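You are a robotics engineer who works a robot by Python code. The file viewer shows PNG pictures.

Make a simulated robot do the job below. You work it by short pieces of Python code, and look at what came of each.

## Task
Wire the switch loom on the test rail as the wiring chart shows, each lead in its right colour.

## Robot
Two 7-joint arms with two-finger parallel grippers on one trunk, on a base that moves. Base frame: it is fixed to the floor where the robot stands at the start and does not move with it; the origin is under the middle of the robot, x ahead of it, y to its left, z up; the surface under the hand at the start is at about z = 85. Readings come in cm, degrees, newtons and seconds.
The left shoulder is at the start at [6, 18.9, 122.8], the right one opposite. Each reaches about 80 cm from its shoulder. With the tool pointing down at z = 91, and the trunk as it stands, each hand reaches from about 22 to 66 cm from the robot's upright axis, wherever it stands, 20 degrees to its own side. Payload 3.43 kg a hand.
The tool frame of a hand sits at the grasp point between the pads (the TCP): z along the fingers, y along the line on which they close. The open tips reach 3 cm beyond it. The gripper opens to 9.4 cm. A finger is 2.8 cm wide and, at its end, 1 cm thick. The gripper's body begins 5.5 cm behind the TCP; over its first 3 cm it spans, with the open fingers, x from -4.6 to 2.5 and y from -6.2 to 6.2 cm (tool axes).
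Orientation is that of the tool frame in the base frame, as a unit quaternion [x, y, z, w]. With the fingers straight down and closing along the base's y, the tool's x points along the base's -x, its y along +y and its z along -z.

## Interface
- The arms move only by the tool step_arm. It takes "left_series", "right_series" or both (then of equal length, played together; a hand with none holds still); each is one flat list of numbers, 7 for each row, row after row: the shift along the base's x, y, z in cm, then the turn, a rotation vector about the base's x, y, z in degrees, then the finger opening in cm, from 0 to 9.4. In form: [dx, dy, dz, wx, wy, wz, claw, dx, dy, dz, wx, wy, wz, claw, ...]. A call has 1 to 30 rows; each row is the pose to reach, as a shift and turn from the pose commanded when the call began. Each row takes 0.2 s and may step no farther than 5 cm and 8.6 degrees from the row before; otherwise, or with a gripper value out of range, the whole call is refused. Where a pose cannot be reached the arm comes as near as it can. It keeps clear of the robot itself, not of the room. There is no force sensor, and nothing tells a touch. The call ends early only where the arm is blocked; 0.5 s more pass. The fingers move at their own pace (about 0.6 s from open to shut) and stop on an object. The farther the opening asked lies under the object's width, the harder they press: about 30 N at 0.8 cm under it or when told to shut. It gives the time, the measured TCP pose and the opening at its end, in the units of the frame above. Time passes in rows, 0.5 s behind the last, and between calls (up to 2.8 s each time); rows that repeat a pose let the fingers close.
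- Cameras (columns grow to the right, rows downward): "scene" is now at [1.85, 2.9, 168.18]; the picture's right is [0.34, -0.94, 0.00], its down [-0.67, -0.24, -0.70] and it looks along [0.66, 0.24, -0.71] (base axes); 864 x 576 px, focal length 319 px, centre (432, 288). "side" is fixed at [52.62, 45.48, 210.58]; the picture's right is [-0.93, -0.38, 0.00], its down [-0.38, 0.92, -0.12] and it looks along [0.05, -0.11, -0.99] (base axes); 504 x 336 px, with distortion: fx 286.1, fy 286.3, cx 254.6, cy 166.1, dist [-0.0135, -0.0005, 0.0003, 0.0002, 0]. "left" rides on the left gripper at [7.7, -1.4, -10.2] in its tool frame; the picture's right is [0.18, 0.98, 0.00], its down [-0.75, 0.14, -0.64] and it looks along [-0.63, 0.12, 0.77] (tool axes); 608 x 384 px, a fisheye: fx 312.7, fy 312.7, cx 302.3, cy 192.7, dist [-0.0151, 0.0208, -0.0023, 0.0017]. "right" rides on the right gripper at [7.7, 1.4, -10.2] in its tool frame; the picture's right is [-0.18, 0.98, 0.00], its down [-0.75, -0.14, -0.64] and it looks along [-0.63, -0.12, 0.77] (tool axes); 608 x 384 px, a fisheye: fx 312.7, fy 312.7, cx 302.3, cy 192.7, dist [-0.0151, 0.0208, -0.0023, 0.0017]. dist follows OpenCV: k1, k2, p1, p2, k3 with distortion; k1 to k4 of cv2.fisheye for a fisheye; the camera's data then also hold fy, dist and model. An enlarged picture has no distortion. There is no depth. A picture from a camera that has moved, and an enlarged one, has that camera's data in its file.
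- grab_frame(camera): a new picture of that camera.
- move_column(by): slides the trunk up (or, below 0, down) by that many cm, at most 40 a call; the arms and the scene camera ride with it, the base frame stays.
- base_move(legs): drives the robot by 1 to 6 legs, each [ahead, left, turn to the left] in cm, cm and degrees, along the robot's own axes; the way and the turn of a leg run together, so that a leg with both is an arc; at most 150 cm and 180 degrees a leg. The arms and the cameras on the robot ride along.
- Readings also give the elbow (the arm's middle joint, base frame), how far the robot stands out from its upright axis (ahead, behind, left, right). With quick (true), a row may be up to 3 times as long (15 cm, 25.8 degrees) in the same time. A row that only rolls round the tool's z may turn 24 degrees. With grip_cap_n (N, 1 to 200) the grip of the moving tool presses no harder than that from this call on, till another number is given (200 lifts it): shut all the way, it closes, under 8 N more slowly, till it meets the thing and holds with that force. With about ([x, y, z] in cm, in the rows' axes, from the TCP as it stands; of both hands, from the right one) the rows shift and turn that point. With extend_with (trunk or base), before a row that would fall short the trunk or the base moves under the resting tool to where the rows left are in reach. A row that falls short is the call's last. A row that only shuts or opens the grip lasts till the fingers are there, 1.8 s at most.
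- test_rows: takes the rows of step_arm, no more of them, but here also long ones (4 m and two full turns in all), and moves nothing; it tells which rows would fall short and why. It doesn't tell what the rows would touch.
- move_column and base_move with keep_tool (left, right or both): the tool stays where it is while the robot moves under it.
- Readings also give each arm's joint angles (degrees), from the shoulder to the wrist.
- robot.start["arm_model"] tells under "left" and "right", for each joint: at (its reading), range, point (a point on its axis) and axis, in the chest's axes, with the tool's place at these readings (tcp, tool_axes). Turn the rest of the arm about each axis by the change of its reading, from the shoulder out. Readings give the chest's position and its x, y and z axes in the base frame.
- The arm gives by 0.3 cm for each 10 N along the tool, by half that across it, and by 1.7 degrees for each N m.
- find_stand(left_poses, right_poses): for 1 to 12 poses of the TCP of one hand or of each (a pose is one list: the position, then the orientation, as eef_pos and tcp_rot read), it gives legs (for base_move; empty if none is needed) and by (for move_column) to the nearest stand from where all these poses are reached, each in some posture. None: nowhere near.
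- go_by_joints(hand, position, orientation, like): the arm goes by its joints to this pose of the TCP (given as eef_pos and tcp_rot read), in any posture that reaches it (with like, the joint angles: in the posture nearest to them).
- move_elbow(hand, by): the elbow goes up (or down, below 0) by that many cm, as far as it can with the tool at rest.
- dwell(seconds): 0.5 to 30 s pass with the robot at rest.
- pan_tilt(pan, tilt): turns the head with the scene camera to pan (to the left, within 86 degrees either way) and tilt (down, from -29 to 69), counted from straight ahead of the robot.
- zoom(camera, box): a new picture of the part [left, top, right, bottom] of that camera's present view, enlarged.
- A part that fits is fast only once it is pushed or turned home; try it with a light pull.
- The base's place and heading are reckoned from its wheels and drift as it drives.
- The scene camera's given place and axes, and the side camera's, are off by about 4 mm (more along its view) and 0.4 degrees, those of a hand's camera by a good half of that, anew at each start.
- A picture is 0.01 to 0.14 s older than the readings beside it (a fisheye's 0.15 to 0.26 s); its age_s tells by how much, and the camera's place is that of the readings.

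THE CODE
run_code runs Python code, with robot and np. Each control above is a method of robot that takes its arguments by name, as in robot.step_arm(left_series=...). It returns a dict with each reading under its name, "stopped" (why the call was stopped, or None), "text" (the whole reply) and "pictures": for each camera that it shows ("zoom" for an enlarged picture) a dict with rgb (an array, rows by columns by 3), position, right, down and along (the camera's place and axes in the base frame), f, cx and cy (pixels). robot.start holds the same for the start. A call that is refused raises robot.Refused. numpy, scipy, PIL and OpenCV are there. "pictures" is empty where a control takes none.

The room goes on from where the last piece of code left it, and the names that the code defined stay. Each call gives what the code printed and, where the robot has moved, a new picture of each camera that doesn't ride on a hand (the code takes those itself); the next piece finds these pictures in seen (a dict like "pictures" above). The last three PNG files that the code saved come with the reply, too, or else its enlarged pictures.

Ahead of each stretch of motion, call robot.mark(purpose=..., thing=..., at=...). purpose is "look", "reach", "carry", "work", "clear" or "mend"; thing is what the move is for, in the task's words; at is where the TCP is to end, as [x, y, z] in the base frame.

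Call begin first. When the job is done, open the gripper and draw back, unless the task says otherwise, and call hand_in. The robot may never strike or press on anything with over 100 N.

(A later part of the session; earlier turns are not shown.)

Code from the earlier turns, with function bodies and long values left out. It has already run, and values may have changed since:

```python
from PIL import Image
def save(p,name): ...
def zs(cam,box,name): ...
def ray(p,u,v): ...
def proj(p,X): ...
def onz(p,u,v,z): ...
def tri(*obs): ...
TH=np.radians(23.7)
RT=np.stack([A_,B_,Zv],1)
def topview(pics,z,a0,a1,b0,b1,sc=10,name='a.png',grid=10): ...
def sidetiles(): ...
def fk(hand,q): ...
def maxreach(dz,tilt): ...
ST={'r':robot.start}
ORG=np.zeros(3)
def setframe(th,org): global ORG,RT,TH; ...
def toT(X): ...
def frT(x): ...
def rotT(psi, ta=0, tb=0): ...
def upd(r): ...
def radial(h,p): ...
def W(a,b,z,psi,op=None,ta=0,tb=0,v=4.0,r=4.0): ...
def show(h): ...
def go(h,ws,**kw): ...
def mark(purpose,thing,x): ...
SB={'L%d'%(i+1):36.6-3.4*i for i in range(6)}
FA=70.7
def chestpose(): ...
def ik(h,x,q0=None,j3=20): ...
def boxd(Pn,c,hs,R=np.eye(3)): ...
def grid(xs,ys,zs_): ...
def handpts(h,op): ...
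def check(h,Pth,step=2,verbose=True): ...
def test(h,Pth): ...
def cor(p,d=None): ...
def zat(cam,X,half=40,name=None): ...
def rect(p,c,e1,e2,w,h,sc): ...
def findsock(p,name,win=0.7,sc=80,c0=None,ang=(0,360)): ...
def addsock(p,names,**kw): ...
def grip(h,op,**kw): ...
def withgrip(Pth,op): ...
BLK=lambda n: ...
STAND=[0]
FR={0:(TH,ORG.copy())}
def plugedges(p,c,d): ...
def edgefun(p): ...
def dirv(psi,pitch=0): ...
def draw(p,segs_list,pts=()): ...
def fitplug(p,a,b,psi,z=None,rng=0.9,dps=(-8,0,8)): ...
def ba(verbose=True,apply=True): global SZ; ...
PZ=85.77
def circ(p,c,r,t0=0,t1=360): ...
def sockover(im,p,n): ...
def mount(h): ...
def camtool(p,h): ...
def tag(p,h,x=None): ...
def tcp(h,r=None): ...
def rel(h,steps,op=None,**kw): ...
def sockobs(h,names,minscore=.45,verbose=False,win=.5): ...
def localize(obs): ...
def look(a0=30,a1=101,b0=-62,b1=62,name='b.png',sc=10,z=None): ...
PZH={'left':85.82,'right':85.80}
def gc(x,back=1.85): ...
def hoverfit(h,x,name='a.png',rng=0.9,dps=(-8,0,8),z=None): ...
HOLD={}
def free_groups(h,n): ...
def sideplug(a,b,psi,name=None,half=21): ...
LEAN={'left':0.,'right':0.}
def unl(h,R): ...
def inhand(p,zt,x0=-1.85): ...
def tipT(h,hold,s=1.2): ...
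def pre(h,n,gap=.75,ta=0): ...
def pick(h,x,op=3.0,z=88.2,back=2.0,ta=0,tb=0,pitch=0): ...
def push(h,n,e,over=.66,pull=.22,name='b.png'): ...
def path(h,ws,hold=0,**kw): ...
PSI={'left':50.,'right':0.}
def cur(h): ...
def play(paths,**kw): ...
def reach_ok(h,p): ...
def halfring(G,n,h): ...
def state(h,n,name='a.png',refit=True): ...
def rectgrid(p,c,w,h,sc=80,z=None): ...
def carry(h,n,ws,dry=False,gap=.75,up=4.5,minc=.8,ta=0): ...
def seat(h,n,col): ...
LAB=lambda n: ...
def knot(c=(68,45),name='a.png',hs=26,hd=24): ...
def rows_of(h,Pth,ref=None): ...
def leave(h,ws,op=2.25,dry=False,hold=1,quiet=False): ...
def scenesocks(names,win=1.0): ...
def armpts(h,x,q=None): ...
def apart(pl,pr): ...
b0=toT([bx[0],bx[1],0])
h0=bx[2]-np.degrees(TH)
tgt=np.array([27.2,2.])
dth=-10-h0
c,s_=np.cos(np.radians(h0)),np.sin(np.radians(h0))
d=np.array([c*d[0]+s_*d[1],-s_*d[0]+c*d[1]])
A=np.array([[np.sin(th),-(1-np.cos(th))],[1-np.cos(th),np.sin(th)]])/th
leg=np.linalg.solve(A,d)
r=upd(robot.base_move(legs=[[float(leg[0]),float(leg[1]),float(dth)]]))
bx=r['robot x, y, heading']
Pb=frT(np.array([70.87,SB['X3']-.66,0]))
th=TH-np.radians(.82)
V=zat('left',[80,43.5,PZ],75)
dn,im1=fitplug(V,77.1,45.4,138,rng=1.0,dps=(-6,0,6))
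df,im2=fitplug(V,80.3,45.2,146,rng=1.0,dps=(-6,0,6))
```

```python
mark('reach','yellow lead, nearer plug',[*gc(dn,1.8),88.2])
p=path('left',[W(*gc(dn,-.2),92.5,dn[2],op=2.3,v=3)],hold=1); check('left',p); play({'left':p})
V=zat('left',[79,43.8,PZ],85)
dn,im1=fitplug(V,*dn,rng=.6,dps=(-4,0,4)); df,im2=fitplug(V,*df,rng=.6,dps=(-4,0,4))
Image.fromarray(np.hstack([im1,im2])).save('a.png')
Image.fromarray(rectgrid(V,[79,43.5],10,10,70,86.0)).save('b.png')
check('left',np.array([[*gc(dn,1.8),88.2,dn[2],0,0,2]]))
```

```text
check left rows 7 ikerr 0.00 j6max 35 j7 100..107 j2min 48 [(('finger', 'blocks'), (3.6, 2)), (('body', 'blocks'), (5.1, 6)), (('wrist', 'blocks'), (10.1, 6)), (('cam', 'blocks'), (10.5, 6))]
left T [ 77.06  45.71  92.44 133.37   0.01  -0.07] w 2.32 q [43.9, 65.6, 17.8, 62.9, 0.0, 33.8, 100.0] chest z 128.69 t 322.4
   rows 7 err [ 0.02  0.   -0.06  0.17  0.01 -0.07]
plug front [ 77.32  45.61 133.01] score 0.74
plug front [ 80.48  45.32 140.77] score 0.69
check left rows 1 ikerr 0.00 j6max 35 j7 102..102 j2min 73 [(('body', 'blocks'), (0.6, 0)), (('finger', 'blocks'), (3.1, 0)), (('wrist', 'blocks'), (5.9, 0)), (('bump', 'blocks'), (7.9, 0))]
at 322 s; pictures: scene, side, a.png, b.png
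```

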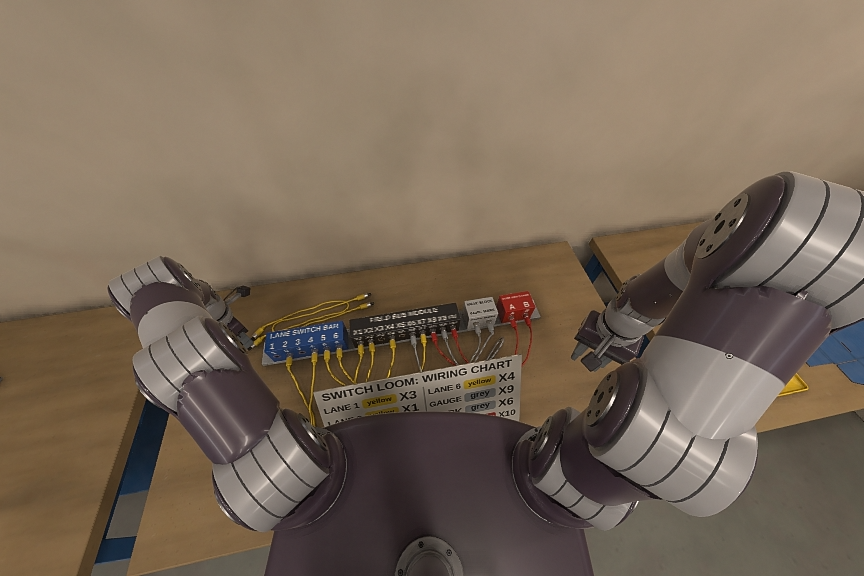

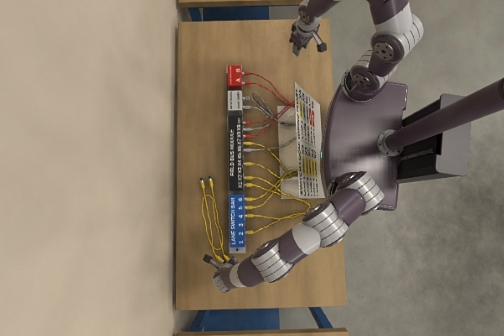

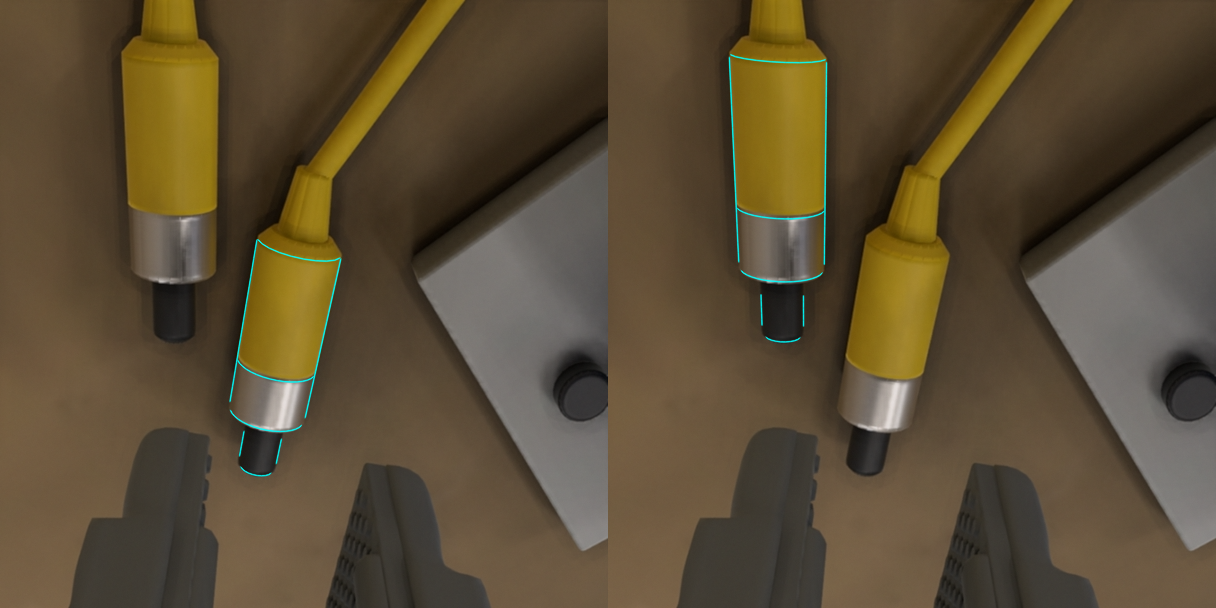

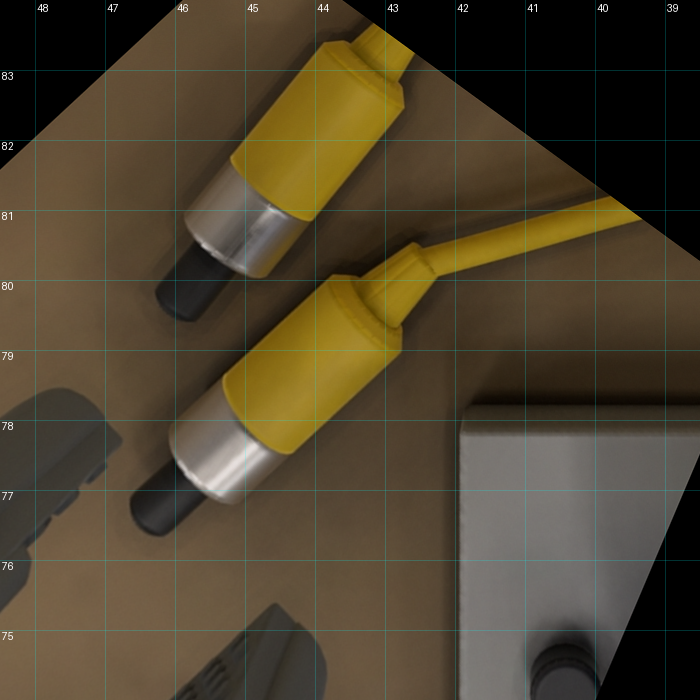

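```python
d=dirv(dn[2])[:2]; n_=np.array([d[1],-d[0]]); print(n_)
ta,tb=-2*n_
def Q(back,lat): return gc(dn,back)+(lat+.08)*n_
p=path('left',[W(*Q(-.35,-.05),88.2,dn[2],op=2.3,ta=ta,tb=tb,v=1.8,r=.4),W(*Q(.7,-.45),88.2,dn[2],op=1.95,ta=ta,tb=tb,v=.7,r=.2),W(*Q(1.2,0),88.2,dn[2],ta=ta,tb=tb,v=.6,r=.2),W(*Q(1.85,.25),88.2,dn[2],ta=ta,tb=tb,v=.6)],hold=1)
p[:,6]=np.where(p[:,2]>88.6,2.3,1.95); print(p.round(2)); check('left',p,step=1)
play({'left':p})
c=cur('left'); G=zat('left',[*(c[:2]+.3*d),PZ],70); full=np.array(Image.fromarray(robot.grab_frame(camera='left')['pictures']['left']['rgb']).resize((963,608),Image.LANCZOS))
x3,im=fitplug(G,*(c[:2]+1.8*d),c[3],rng=.8,dps=(-8,0,8)); print('back',(x3[:2]-c[:2])@d)
Image.fromarray(np.hstack([im,full])).resize((1178,456),Image.LANCZOS).save('a.png')
```

```text
[0.73 0.68]
[[ 77.07  45.75  91.45 133.28  -0.34  -0.37   2.3 ]
 [ 77.09  45.82  89.79 133.15  -0.91  -0.88   2.3 ]
 [ 77.14  45.79  88.31 133.02  -1.42  -1.33   1.95]
 [ 77.4   45.15  88.2  133.01  -1.46  -1.36   1.95]
 [ 77.83  44.81  88.2  133.01  -1.46  -1.36   1.95]
 [ 78.37  44.7   88.2  133.01  -1.46  -1.36   1.95]
 [ 78.7   44.54  88.2  133.01  -1.46  -1.36   1.95]
 [ 78.8   44.49  88.2  133.01  -1.46  -1.36   1.95]
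 [ 78.83  44.48  88.2  133.01  -1.46  -1.36   1.95]]
check left rows 9 ikerr 0.00 j6max 40 j7 99..101 j2min 67 [(('body', 'blocks'), (1.0, 8)), (('finger', 'blocks'), (3.5, 8)), (('wrist', 'blocks'), (6.3, 4)), (('cam', 'blocks'), (7.7, 2))]
left T [ 78.69  44.62  88.19 132.81  -1.72  -1.51] w 1.92 q [41.9, 77.2, 13.8, 52.5, 0.6, 38.8, 101.0] chest z 128.69 t 324.6
   rows 9 err [-0.13  0.14 -0.01 -0.21 -0.26 -0.15]
plug front [ 77.28  45.64 133.11] score 0.68
back 1.7153752887041267
at 325 s; pictures: scene, side, a.png
```

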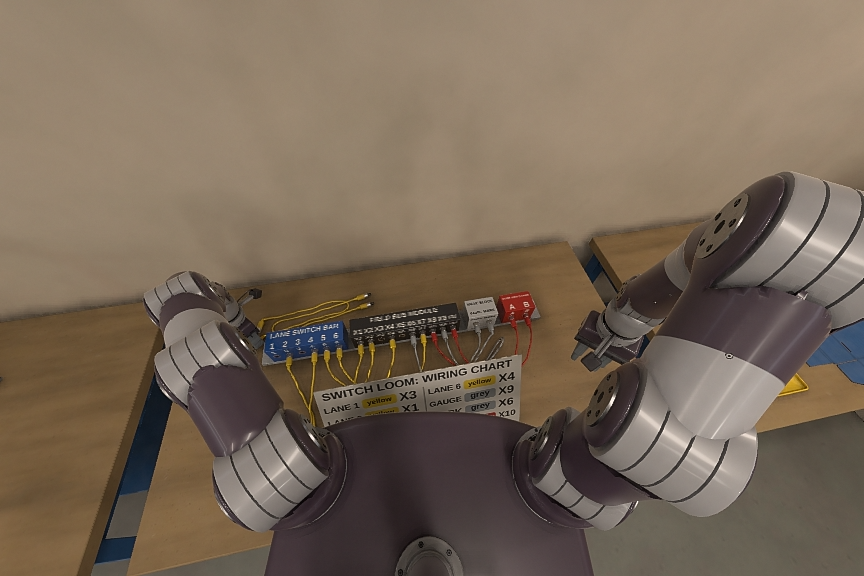

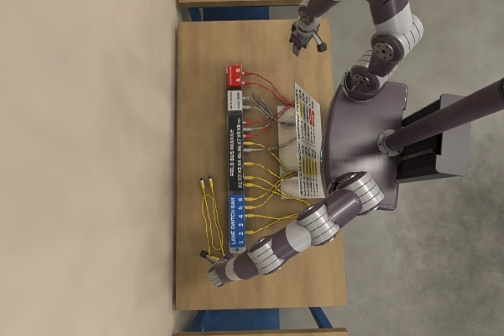

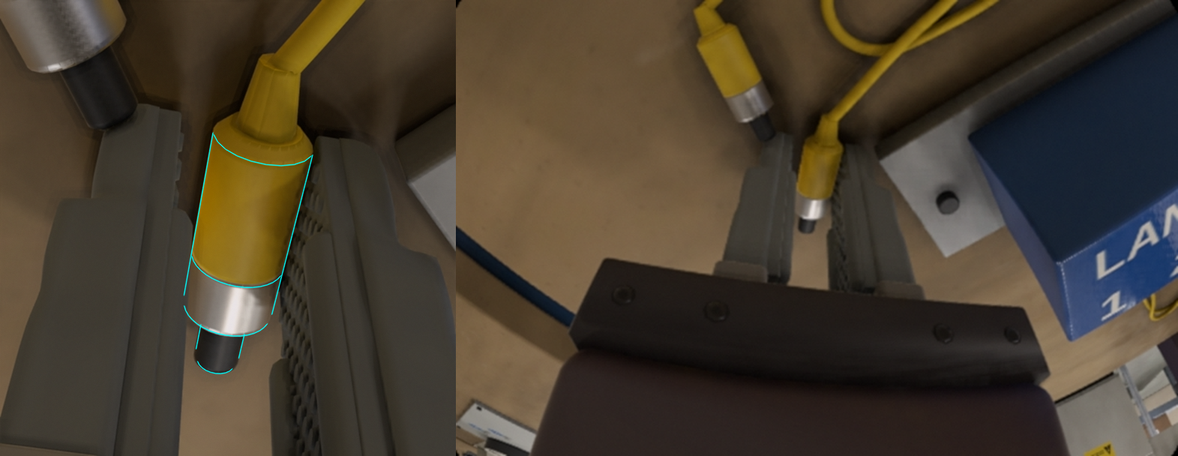

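```python
def closeon(h,back):
    r=rel(h,[[0,0,0,0.3]]); zz=(cur(h)[2]+toT(r[h+'_eef_pos'])[2])/2; zt=zz-PZH[h]; c=cur(h)
    G=zat(h,[*(c[:2]+1.2*dirv(c[3])[:2]),PZ],55); hd,im=inhand(G,zt,-back); HOLD[h]=hd; LEAN[h]=0
    assert 1.25<r[h+'_gripper_width']<1.55 and -2.5<hd[0]<-1.5,(r[h+'_gripper_width'],hd)
    return im
closeon('left',1.72)
t=pre('left','L3')
p=path('left',[W(78.4,44.3,97,122,v=3,r=3),W(75,38,101,80,v=3.5,r=4),W(68.5,32.5,100.5,28,v=3.5,r=3),W(t[0]-.3,t[1],t[2]+5,0,v=3)],hold=1)
d,e=check('left',p[1:]); reach_ok('left',p); assert d>1
mark('carry','yellow plug to LANE 3',t)
play({'left':p})
ob=sockobs('left',[['L1']],verbose=True,win=.8); print(localize(ob))
Image.fromarray(robot.grab_frame(camera='left')['pictures']['left']['rgb']).resize((1216,768),Image.LANCZOS).save('c.png')
look(56,100,0,56,sc=18,name='a.png'); z=zat('scene',[76,28,90],70,'b.png')
```

```text
left T [ 78.79  44.67  88.29 132.93  -1.74  -1.48] w 1.4 q [41.9, 77.3, 13.7, 52.3, 0.6, 39.0, 101.1] chest z 128.69 t 325.7
in hand x -1.825 y 0.022 z 2.52 score 0.49
check left rows 20 ikerr 0.00 j6max 39 j7 -20..97 j2min 39 [(('finger', 'blocks'), (2.6, 16)), (('body', 'blocks'), (4.3, 0)), (('cam', 'chart'), (8.4, 16)), (('wrist', 'blocks'), (9.2, 0))]
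left T [66.7  29.47 96.97 -0.1  -0.08 -0.3 ] w 1.4 q [29.9, 33.1, 38.0, 100.9, 1.6, 8.1, -21.1] chest z 128.72 t 330.2
   rows 21 err [ 0.07 -0.27 -0.05 -0.1  -0.08 -0.3 ]
L1 db -0.16 dz 0.01 score 1.13
(array([-0.03,  0.13,  0.03]), np.float64(0.09026135359856974))
at 330 s; pictures: scene, side, c.png, a.png, b.png
```

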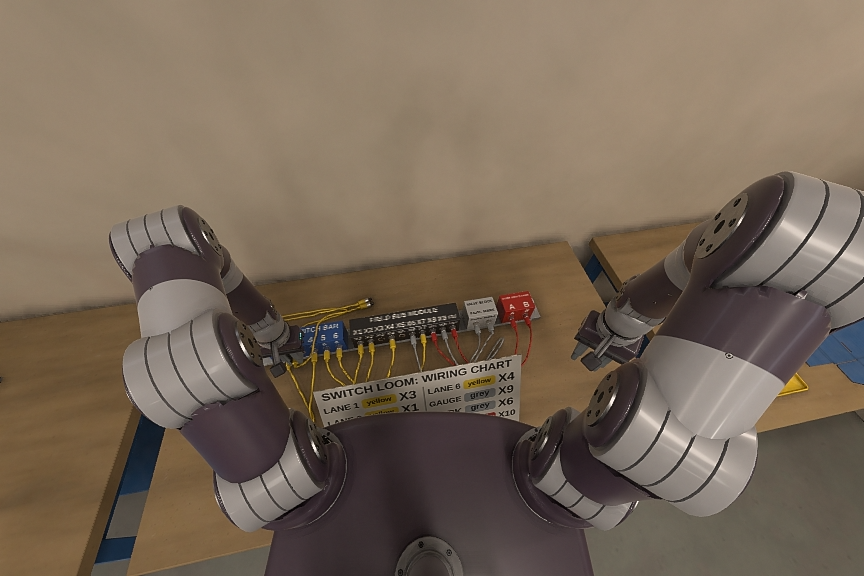

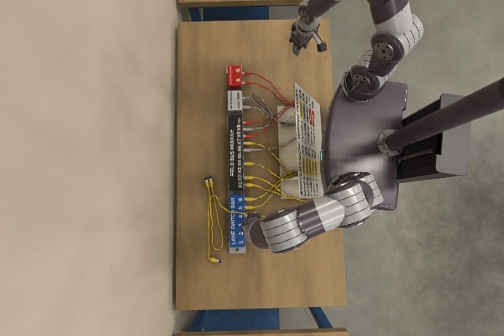

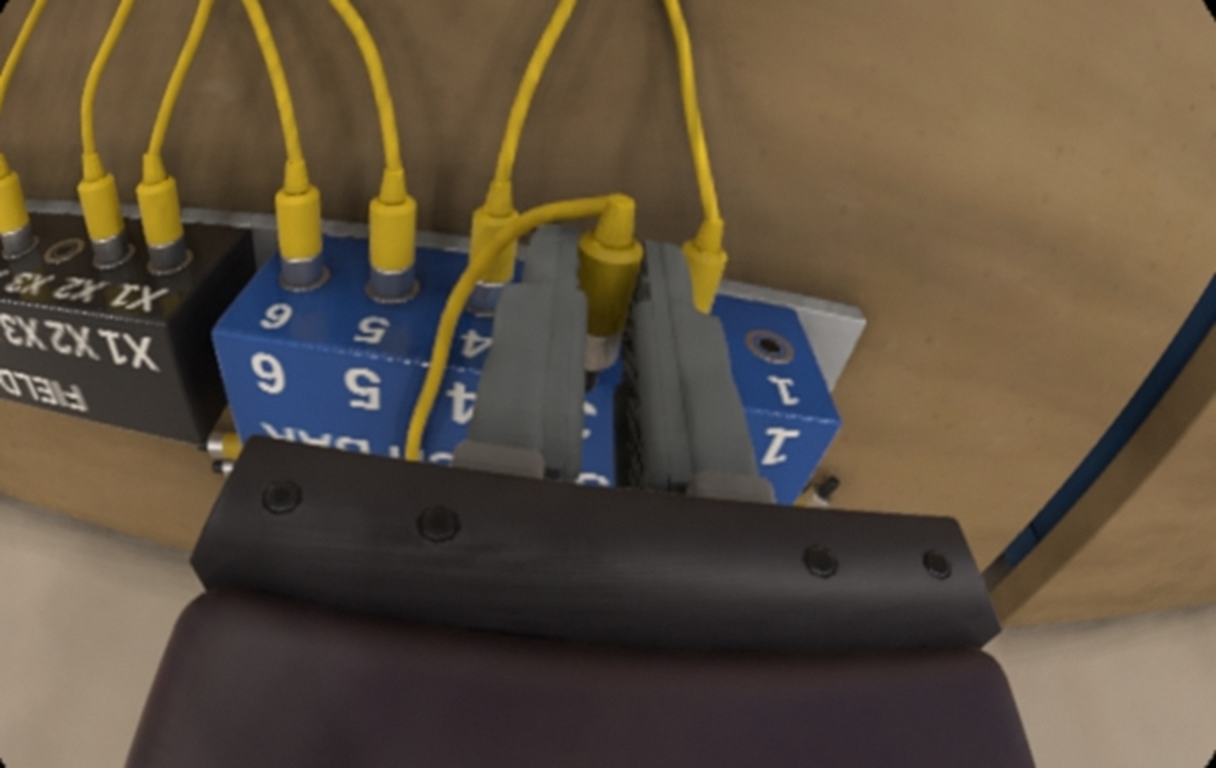

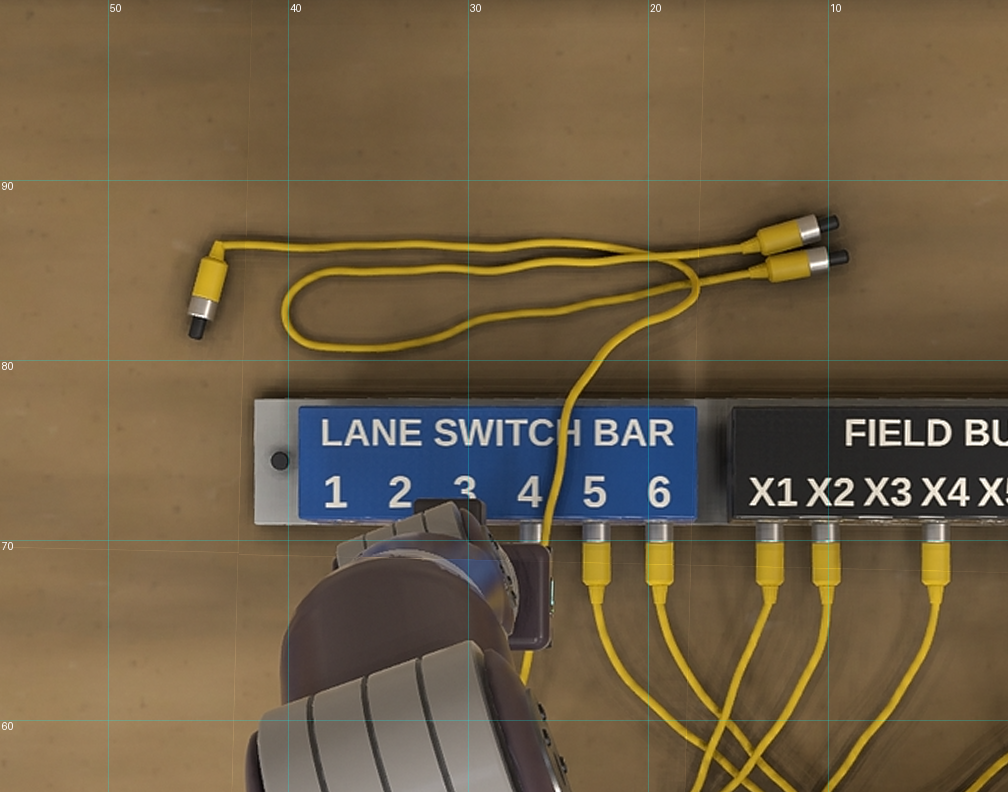

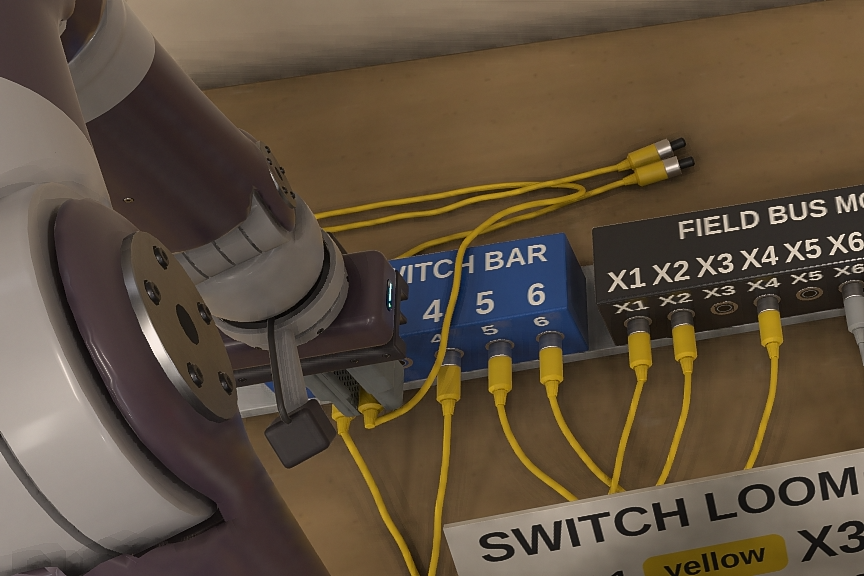

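```python
setframe(TH,ORG+RT@np.array([.03,-.12,0])); FR[2]=(TH,ORG.copy())
t=pre('left','L3',gap=.6)
p=path('left',[W(t[0]-.1,t[1],t[2]+1.5,0,v=2.5,r=1.2),W(*t,0,v=1.5)],hold=1); d,e=check('left',p); assert d>.8
play({'left':p})
e,ob=state('left','L3')
```

```text
check left rows 6 ikerr 0.00 j6max 4 j7 -26..-22 j2min 45 [(('finger', 'blocks'), (2.2, 4)), (('body', 'blocks'), (4.4, 5)), (('bump', 'blocks'), (6.2, 5)), (('wrist', 'blocks'), (8.1, 5))]
left T [67.09 29.87 92.03  0.   -0.06 -0.27] w 1.4 q [30.0, 42.1, 39.5, 93.8, 2.9, 4.6, -22.5] chest z 128.72 t 331.5
   rows 6 err [ 0.02  0.12  0.01  0.   -0.06 -0.27]
in hand x -1.825 y 0.037 z 2.52 score 0.48
half ring [ 0.13 -0.07] score 0.83 from the others [ 0.04 -0.09]
['L1'] shift [-0.08 -0.14  0.17] rms 0.6 | tip-socket [-0.67 -0.01  0.17] D -0.52 ang [ 0.   -0.06 -0.27]
at 332 s; pictures: scene, side, a.png
```

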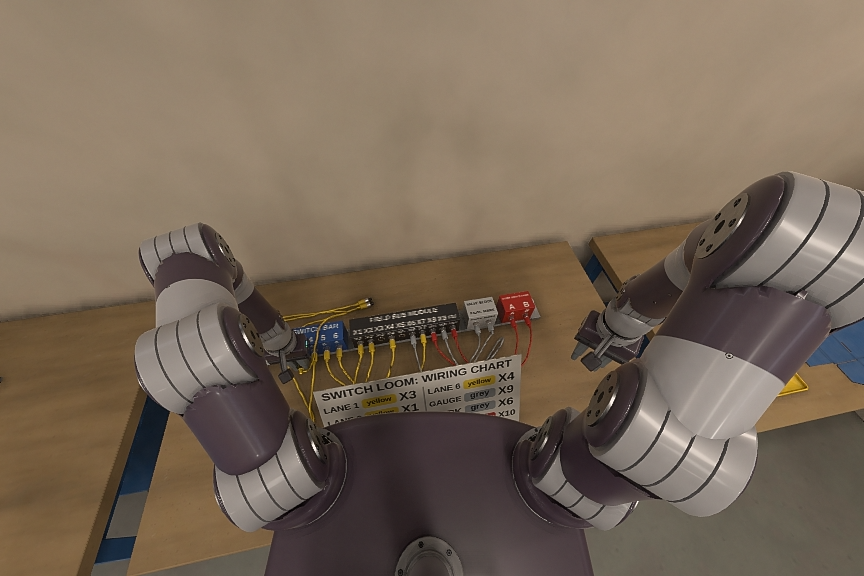

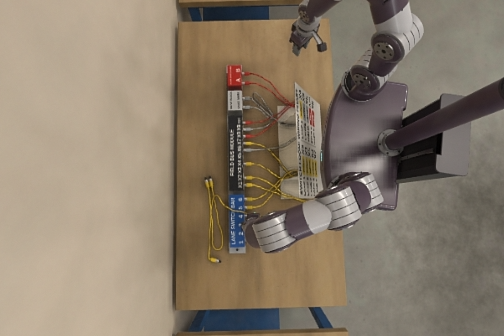

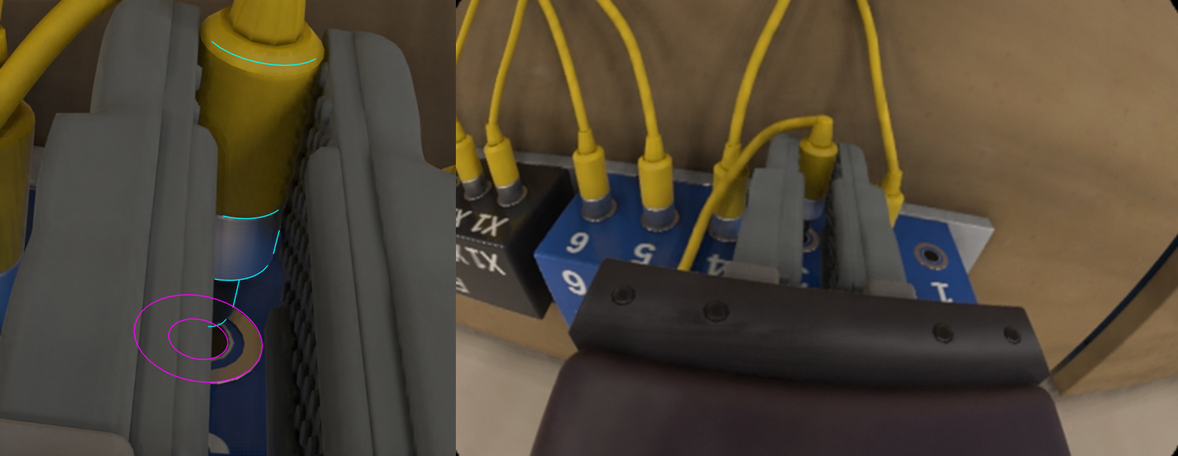

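```python
ok=seat('left','L3','yellow')
look(72,96,2,50,sc=24,name='c.png')
```

```text
in hand x -1.826 y 0.036 z 2.52 score 0.49
half ring [ 0.13 -0.07] score 0.84 from the others [ 0.04 -0.09]
['L1'] shift [-0.08 -0.14  0.17] rms 0.6 | tip-socket [-0.67 -0.01  0.17] D -0.52 ang [ 0.   -0.06 -0.27]
left T [68.99 29.92 92.02  0.13  0.22  0.25] w 1.4 q [28.8, 44.0, 37.7, 91.3, -1.0, 6.7, -17.3] chest z 128.72 t 333.5
['L1'] shift [-0.03 -0.15 -0.11] rms 0.1 | tip-socket [ 1.3   0.06 -0.1 ] D 1.21 ang [0.13 0.22 0.25]
SEATED
at 334 s; pictures: scene, side, a.png, b.png, c.png
```

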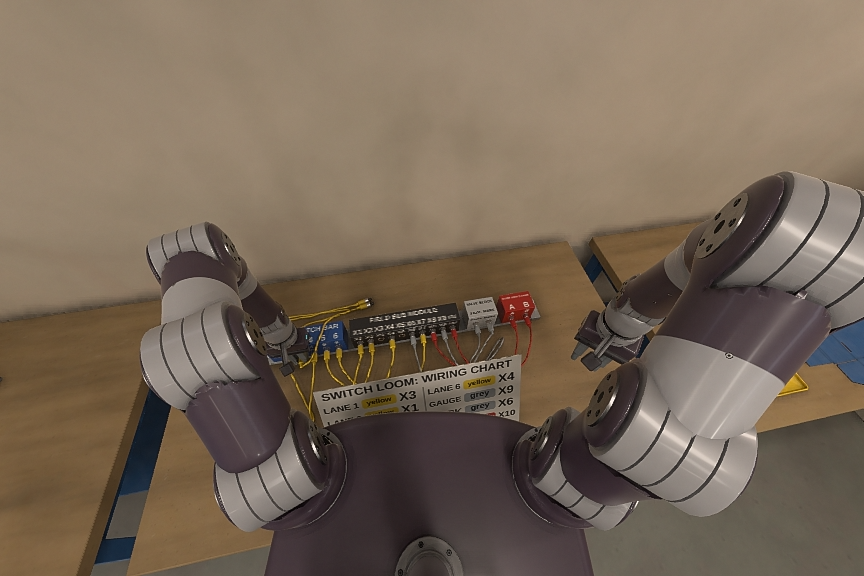

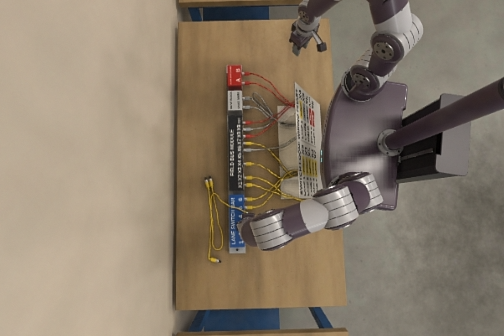

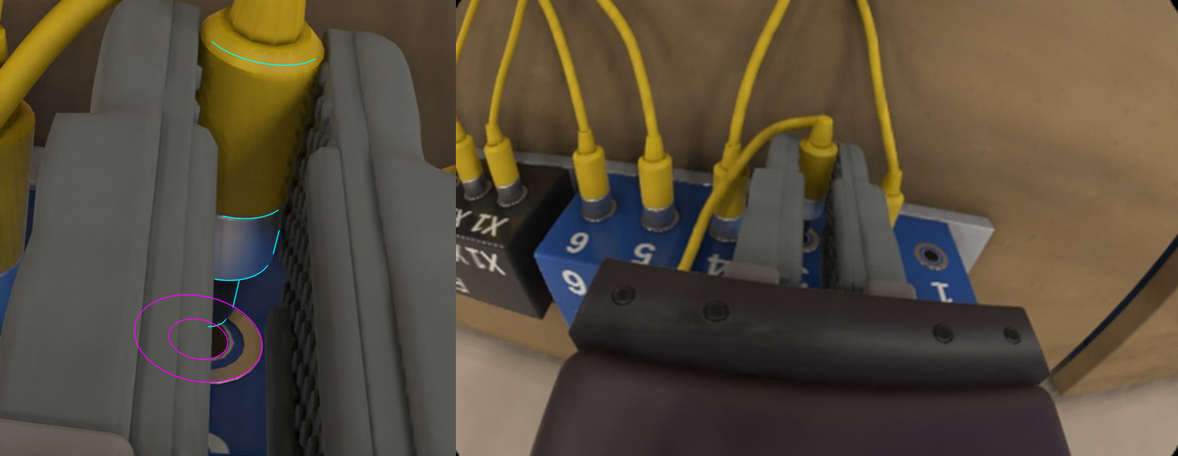

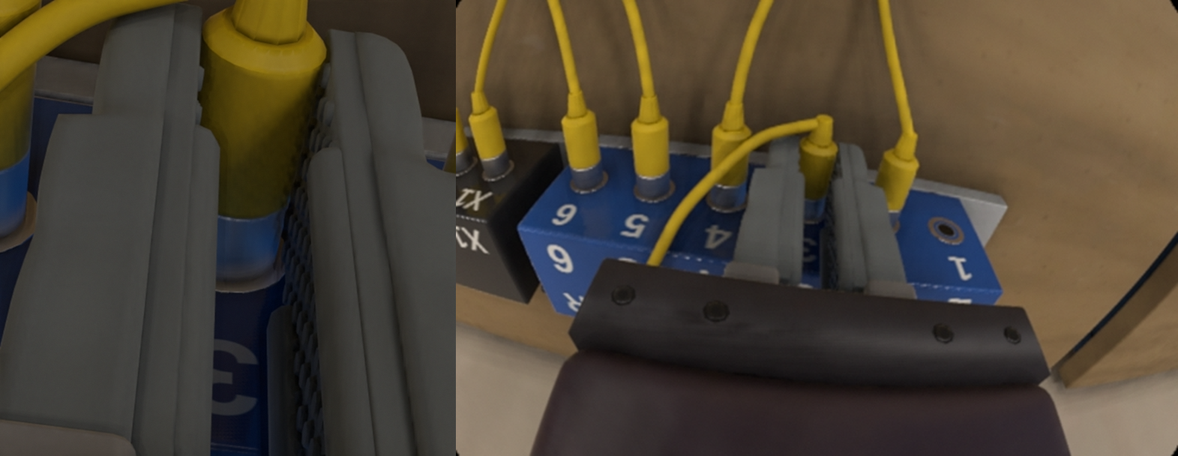

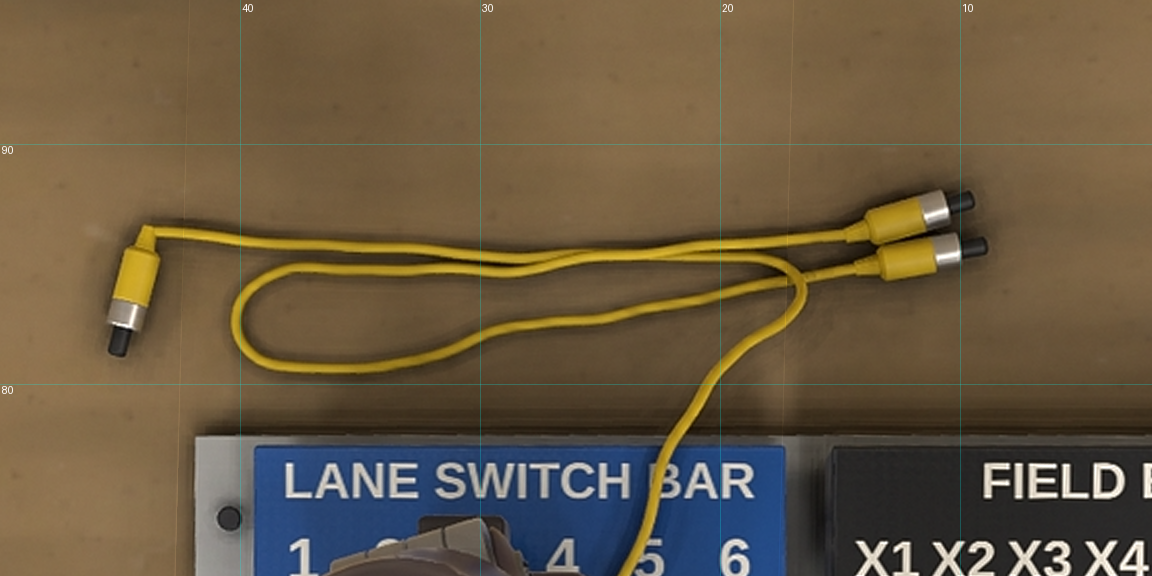

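```python
ef=np.array([87.45,10.7,-75.]); en=np.array([85.65,10.1,-83.])
ws=[W(71,28.5,101.5,-12,op=2.25,v=4,r=4),W(82,16,101,-55,v=4.5,r=6),W(*gc(ef,-2.2),92.5,ef[2],op=2.25,v=3)]
mark('reach','last yellow lead, far plug',[*gc(ef,-1.6),88.2])
leave('left',ws)
V=zat('left',[86.3,12,PZ],80)
ef,im1=fitplug(V,*ef,rng=.7,dps=(-4,0,4)); en,im2=fitplug(V,*en,rng=.7,dps=(-4,0,4))
Image.fromarray(np.hstack([im1,im2])).save('a.png')
Image.fromarray(rectgrid(V,[86.5,12],10,10,70)).save('b.png')
Image.fromarray(robot.grab_frame(camera='left')['pictures']['left']['rgb']).resize((1216,768),Image.LANCZOS).save('c.png')
```

```text
check left rows 14 ikerr 0.00 j6max 46 j7 -64..-20 j2min 39 [(('finger', 'blocks'), (2.1, 0)), (('body', 'wall'), (7.1, 12)), (('body', 'blocks'), (7.2, 12)), (('wrist', 'wall'), (8.8, 13))]
left T [ 87.7    8.46  92.35 -74.79  -0.4    0.24] w 2.3 q [-1.1, 74.4, 12.6, 49.7, -0.1, 43.6, -63.2] chest z 128.83 t 338.7
   rows 17 err [-0.32 -0.11 -0.15  0.21 -0.4   0.24]
plug front [ 87.42  10.85 -74.15] score 0.72
plug front [ 85.61  10.32 -80.27] score 0.67
at 339 s; pictures: scene, side, a.png, b.png, c.png
```

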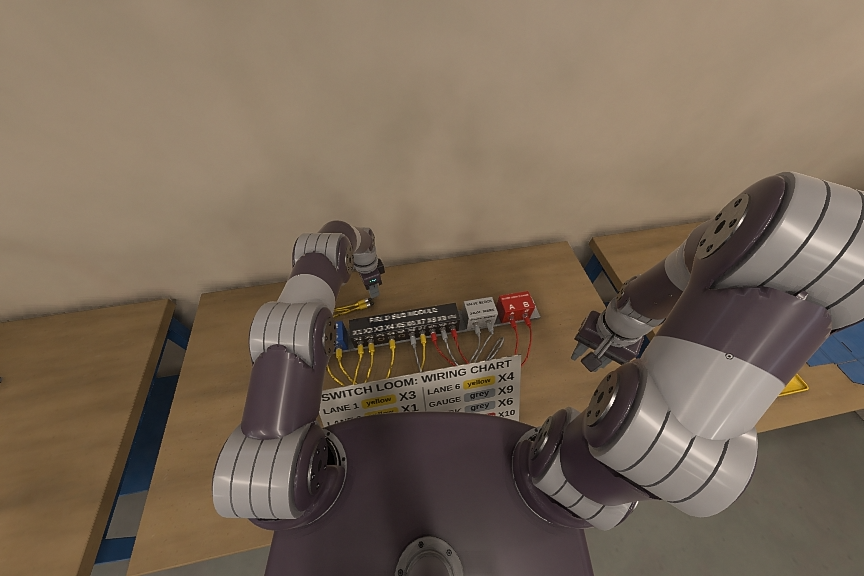

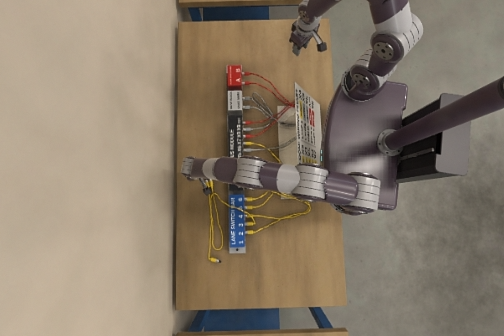

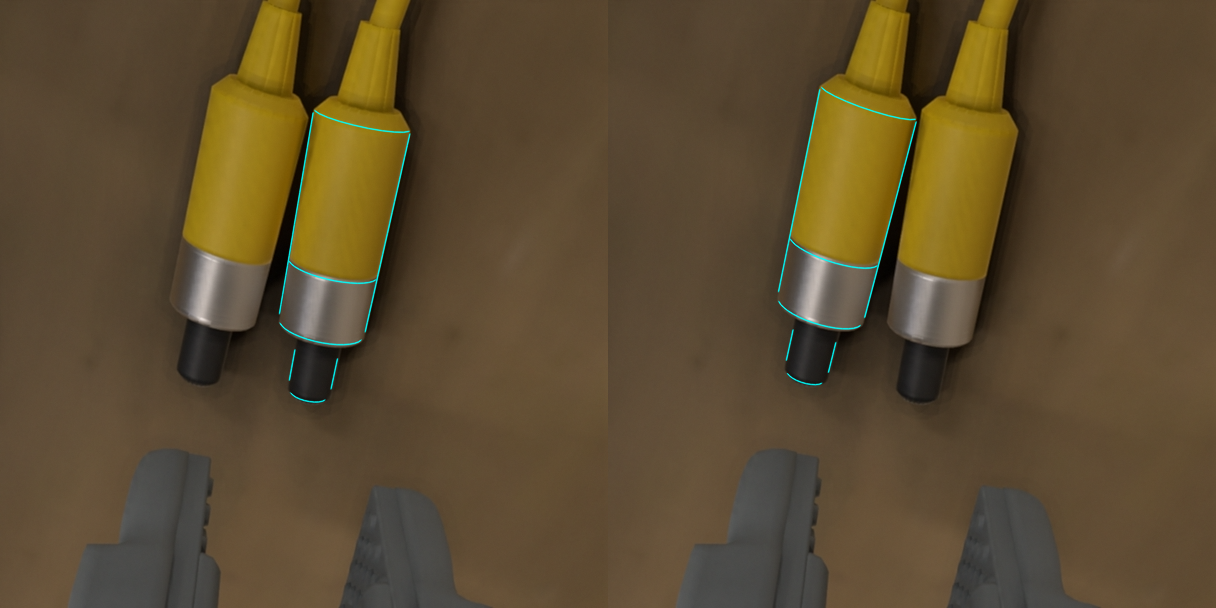

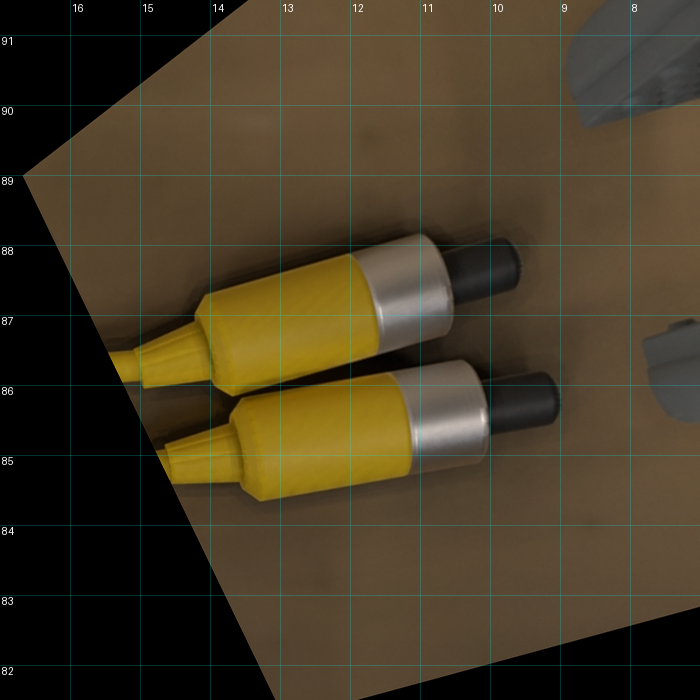

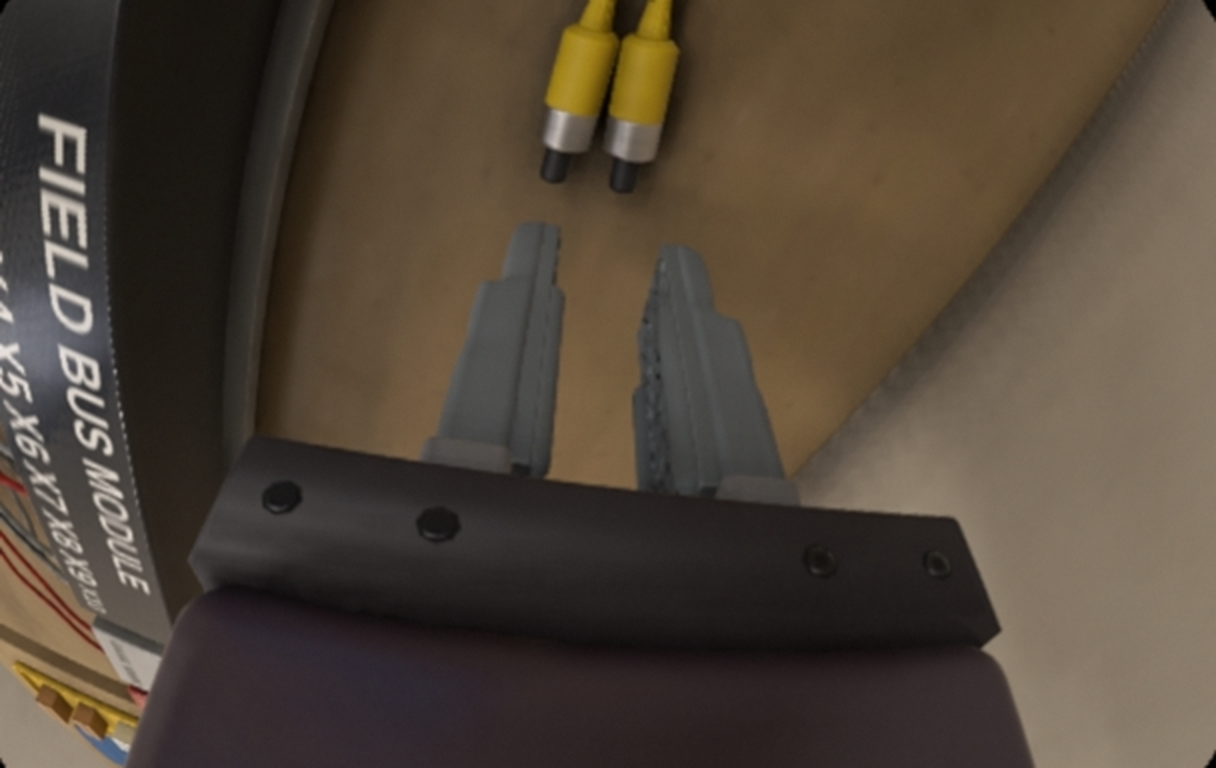

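```python
d=dirv(ef[2])[:2]; n_=np.array([-d[1],d[0]]); print(n_); ps=ef[2]
def Q(back,lat): return gc(ef,back)+lat*n_
p1=path('left',[W(*Q(-1.7,.3),89.8,ps,op=1.7,v=2,r=.6),W(*Q(-1.7,.3),88.2,ps,v=1.0)],hold=1); p1[:,6]=1.7
p1=withgrip(p1,0.2)
p2=path('left',[W(*Q(-1.7,2.3),88.25,ps,op=.2,v=1.2)],hold=1,start=p1[-1][:6],op0=.2); p2=withgrip(p2,2.4)
p3=path('left',[W(*Q(1.95,2.3),88.2,ps,op=2.4,v=1.5)],hold=1,start=p2[-1][:6],op0=2.4)
P_=np.vstack([p1,p2,p3]); check('left',P_); reach_ok('left',P_); print(len(P_))
r=play({'left':p1}); assert .55<r['left_gripper_width']<.95
c=cur('left'); G=zat('left',[*(c[:2]-1.5*d),PZ],70); Image.fromarray(G['rgb']).save('b.png')
mark('work','last yellow lead: part its two plugs',[*Q(1.95,2.3),88.2])
play({'left':np.vstack([p2,p3])})
c=cur('left'); G=zat('left',[*(c[:2]+.3*d),PZ],70); full=np.array(Image.fromarray(robot.grab_frame(camera='left')['pictures']['left']['rgb']).resize((963,608),Image.LANCZOS))
x3,im=fitplug(G,*(c[:2]+1.8*d),c[3],rng=.8,dps=(-8,0,8)); print('back',(x3[:2]-c[:2])@d)
Image.fromarray(np.hstack([im,full])).resize((1178,456),Image.LANCZOS).save('a.png')
```

```text
[0.96 0.27]
check left rows 19 ikerr 0.00 j6max 55 j7 -68..-63 j2min 75 [(('body', 'wall'), (5.0, 12)), (('body', 'blocks'), (5.6, 4)), (('wrist', 'wall'), (6.7, 10)), (('j6', 'wall'), (6.9, 12))]
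19
left T [ 88.18   9.33  88.32 -74.33  -0.09  -0.3 ] w 0.68 q [0.2, 83.3, 10.4, 42.8, 0.4, 43.4, -64.3] chest z 128.83 t 340.6
   rows 7 err [ 0.01  0.02  0.12 -0.18 -0.08 -0.31]
left T [ 89.14  13.37  88.11 -74.2    0.05   0.25] w 2.35 q [4.4, 84.9, 9.3, 41.0, -0.3, 44.6, -67.9] chest z 128.83 t 343.5
   rows 12 err [ 0.04  0.01 -0.09 -0.05  0.05  0.25]
plug front [ 89.45  11.28 -73.47] score 0.59
back 2.1025091496828217
at 343 s; pictures: scene, side, b.png, a.png
```

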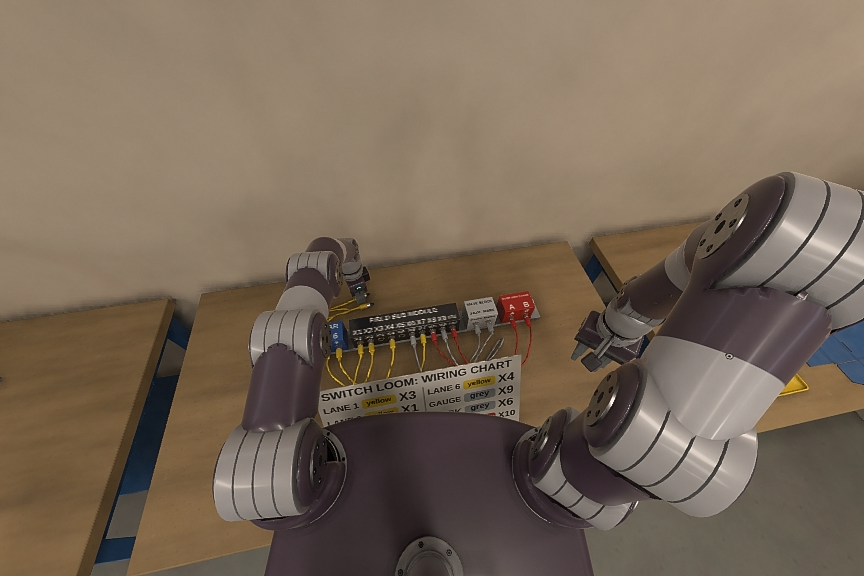

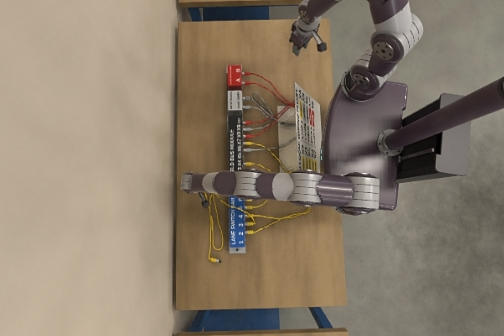

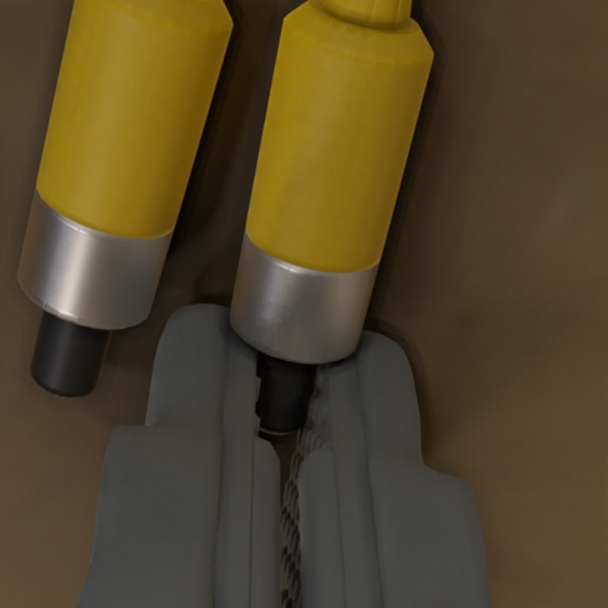

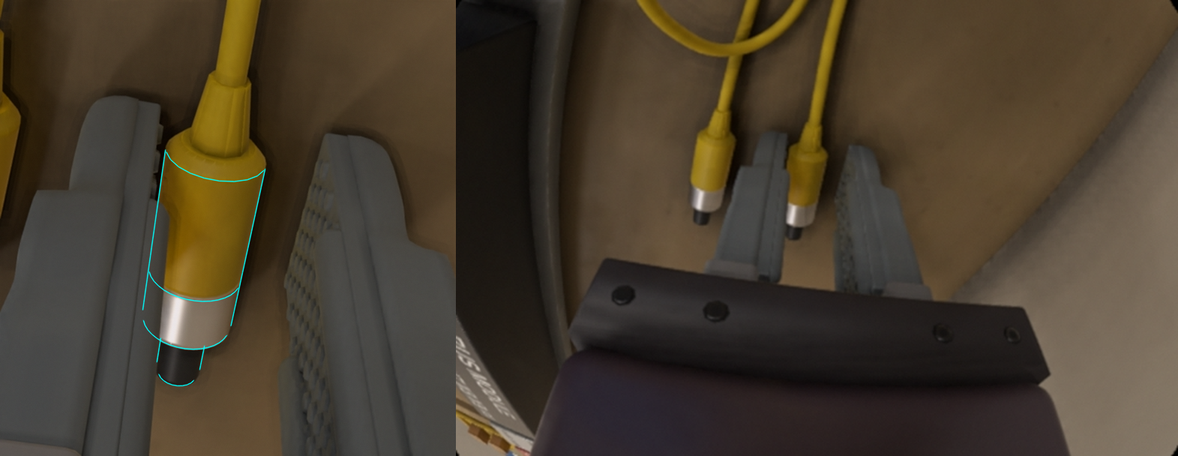

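```python
closeon('left',2.1)
ws=[W(88.3,15.5,99,-68,v=3.5,r=5),W(82,25,106,-50,v=4.5,r=6),W(72,38,106,-26,v=4.5,r=6),W(65,43,101,-8,v=4,r=4)]
mark('carry','yellow plug to LANE 1',pre('left','L1'))
carry('left','L1',ws)
e,ob=state('left','L1')
look(56,100,0,56,sc=18,name='c.png')
```

```text
left T [ 89.16  13.37  88.13 -74.19   0.01   0.28] w 1.4 q [4.3, 85.1, 9.2, 40.8, -0.3, 44.8, -67.9] chest z 128.83 t 344.0
in hand x -2.190 y 0.067 z 2.34 score 0.55
check left rows 18 ikerr 0.00 j6max 46 j7 -66..-31 j2min 36 [(('finger', 'blocks'), (2.7, 16)), (('body', 'blocks'), (4.4, 17)), (('bump', 'blocks'), (6.0, 17)), (('body', 'wall'), (6.5, 0))]
left T [66.57 36.59 91.8  -0.17  0.05  0.21] w 1.39 q [40.5, 44.1, 38.7, 88.7, -0.8, 8.3, -29.3] chest z 128.74 t 349.1
   rows 20 err [ 0.01  0.09 -0.04 -0.17  0.05  0.21]
in hand x -2.147 y 0.047 z 2.34 score 0.57
half ring [0.14 0.02] score 0.89 from the others [-0. -0.]
[] shift [-0.   -0.14 -0.01] rms 0.1 | tip-socket [-0.78 -0.07 -0.05] D -0.82 ang [-0.17  0.05  0.21]
at 349 s; pictures: scene, side, a.png, c.png
```

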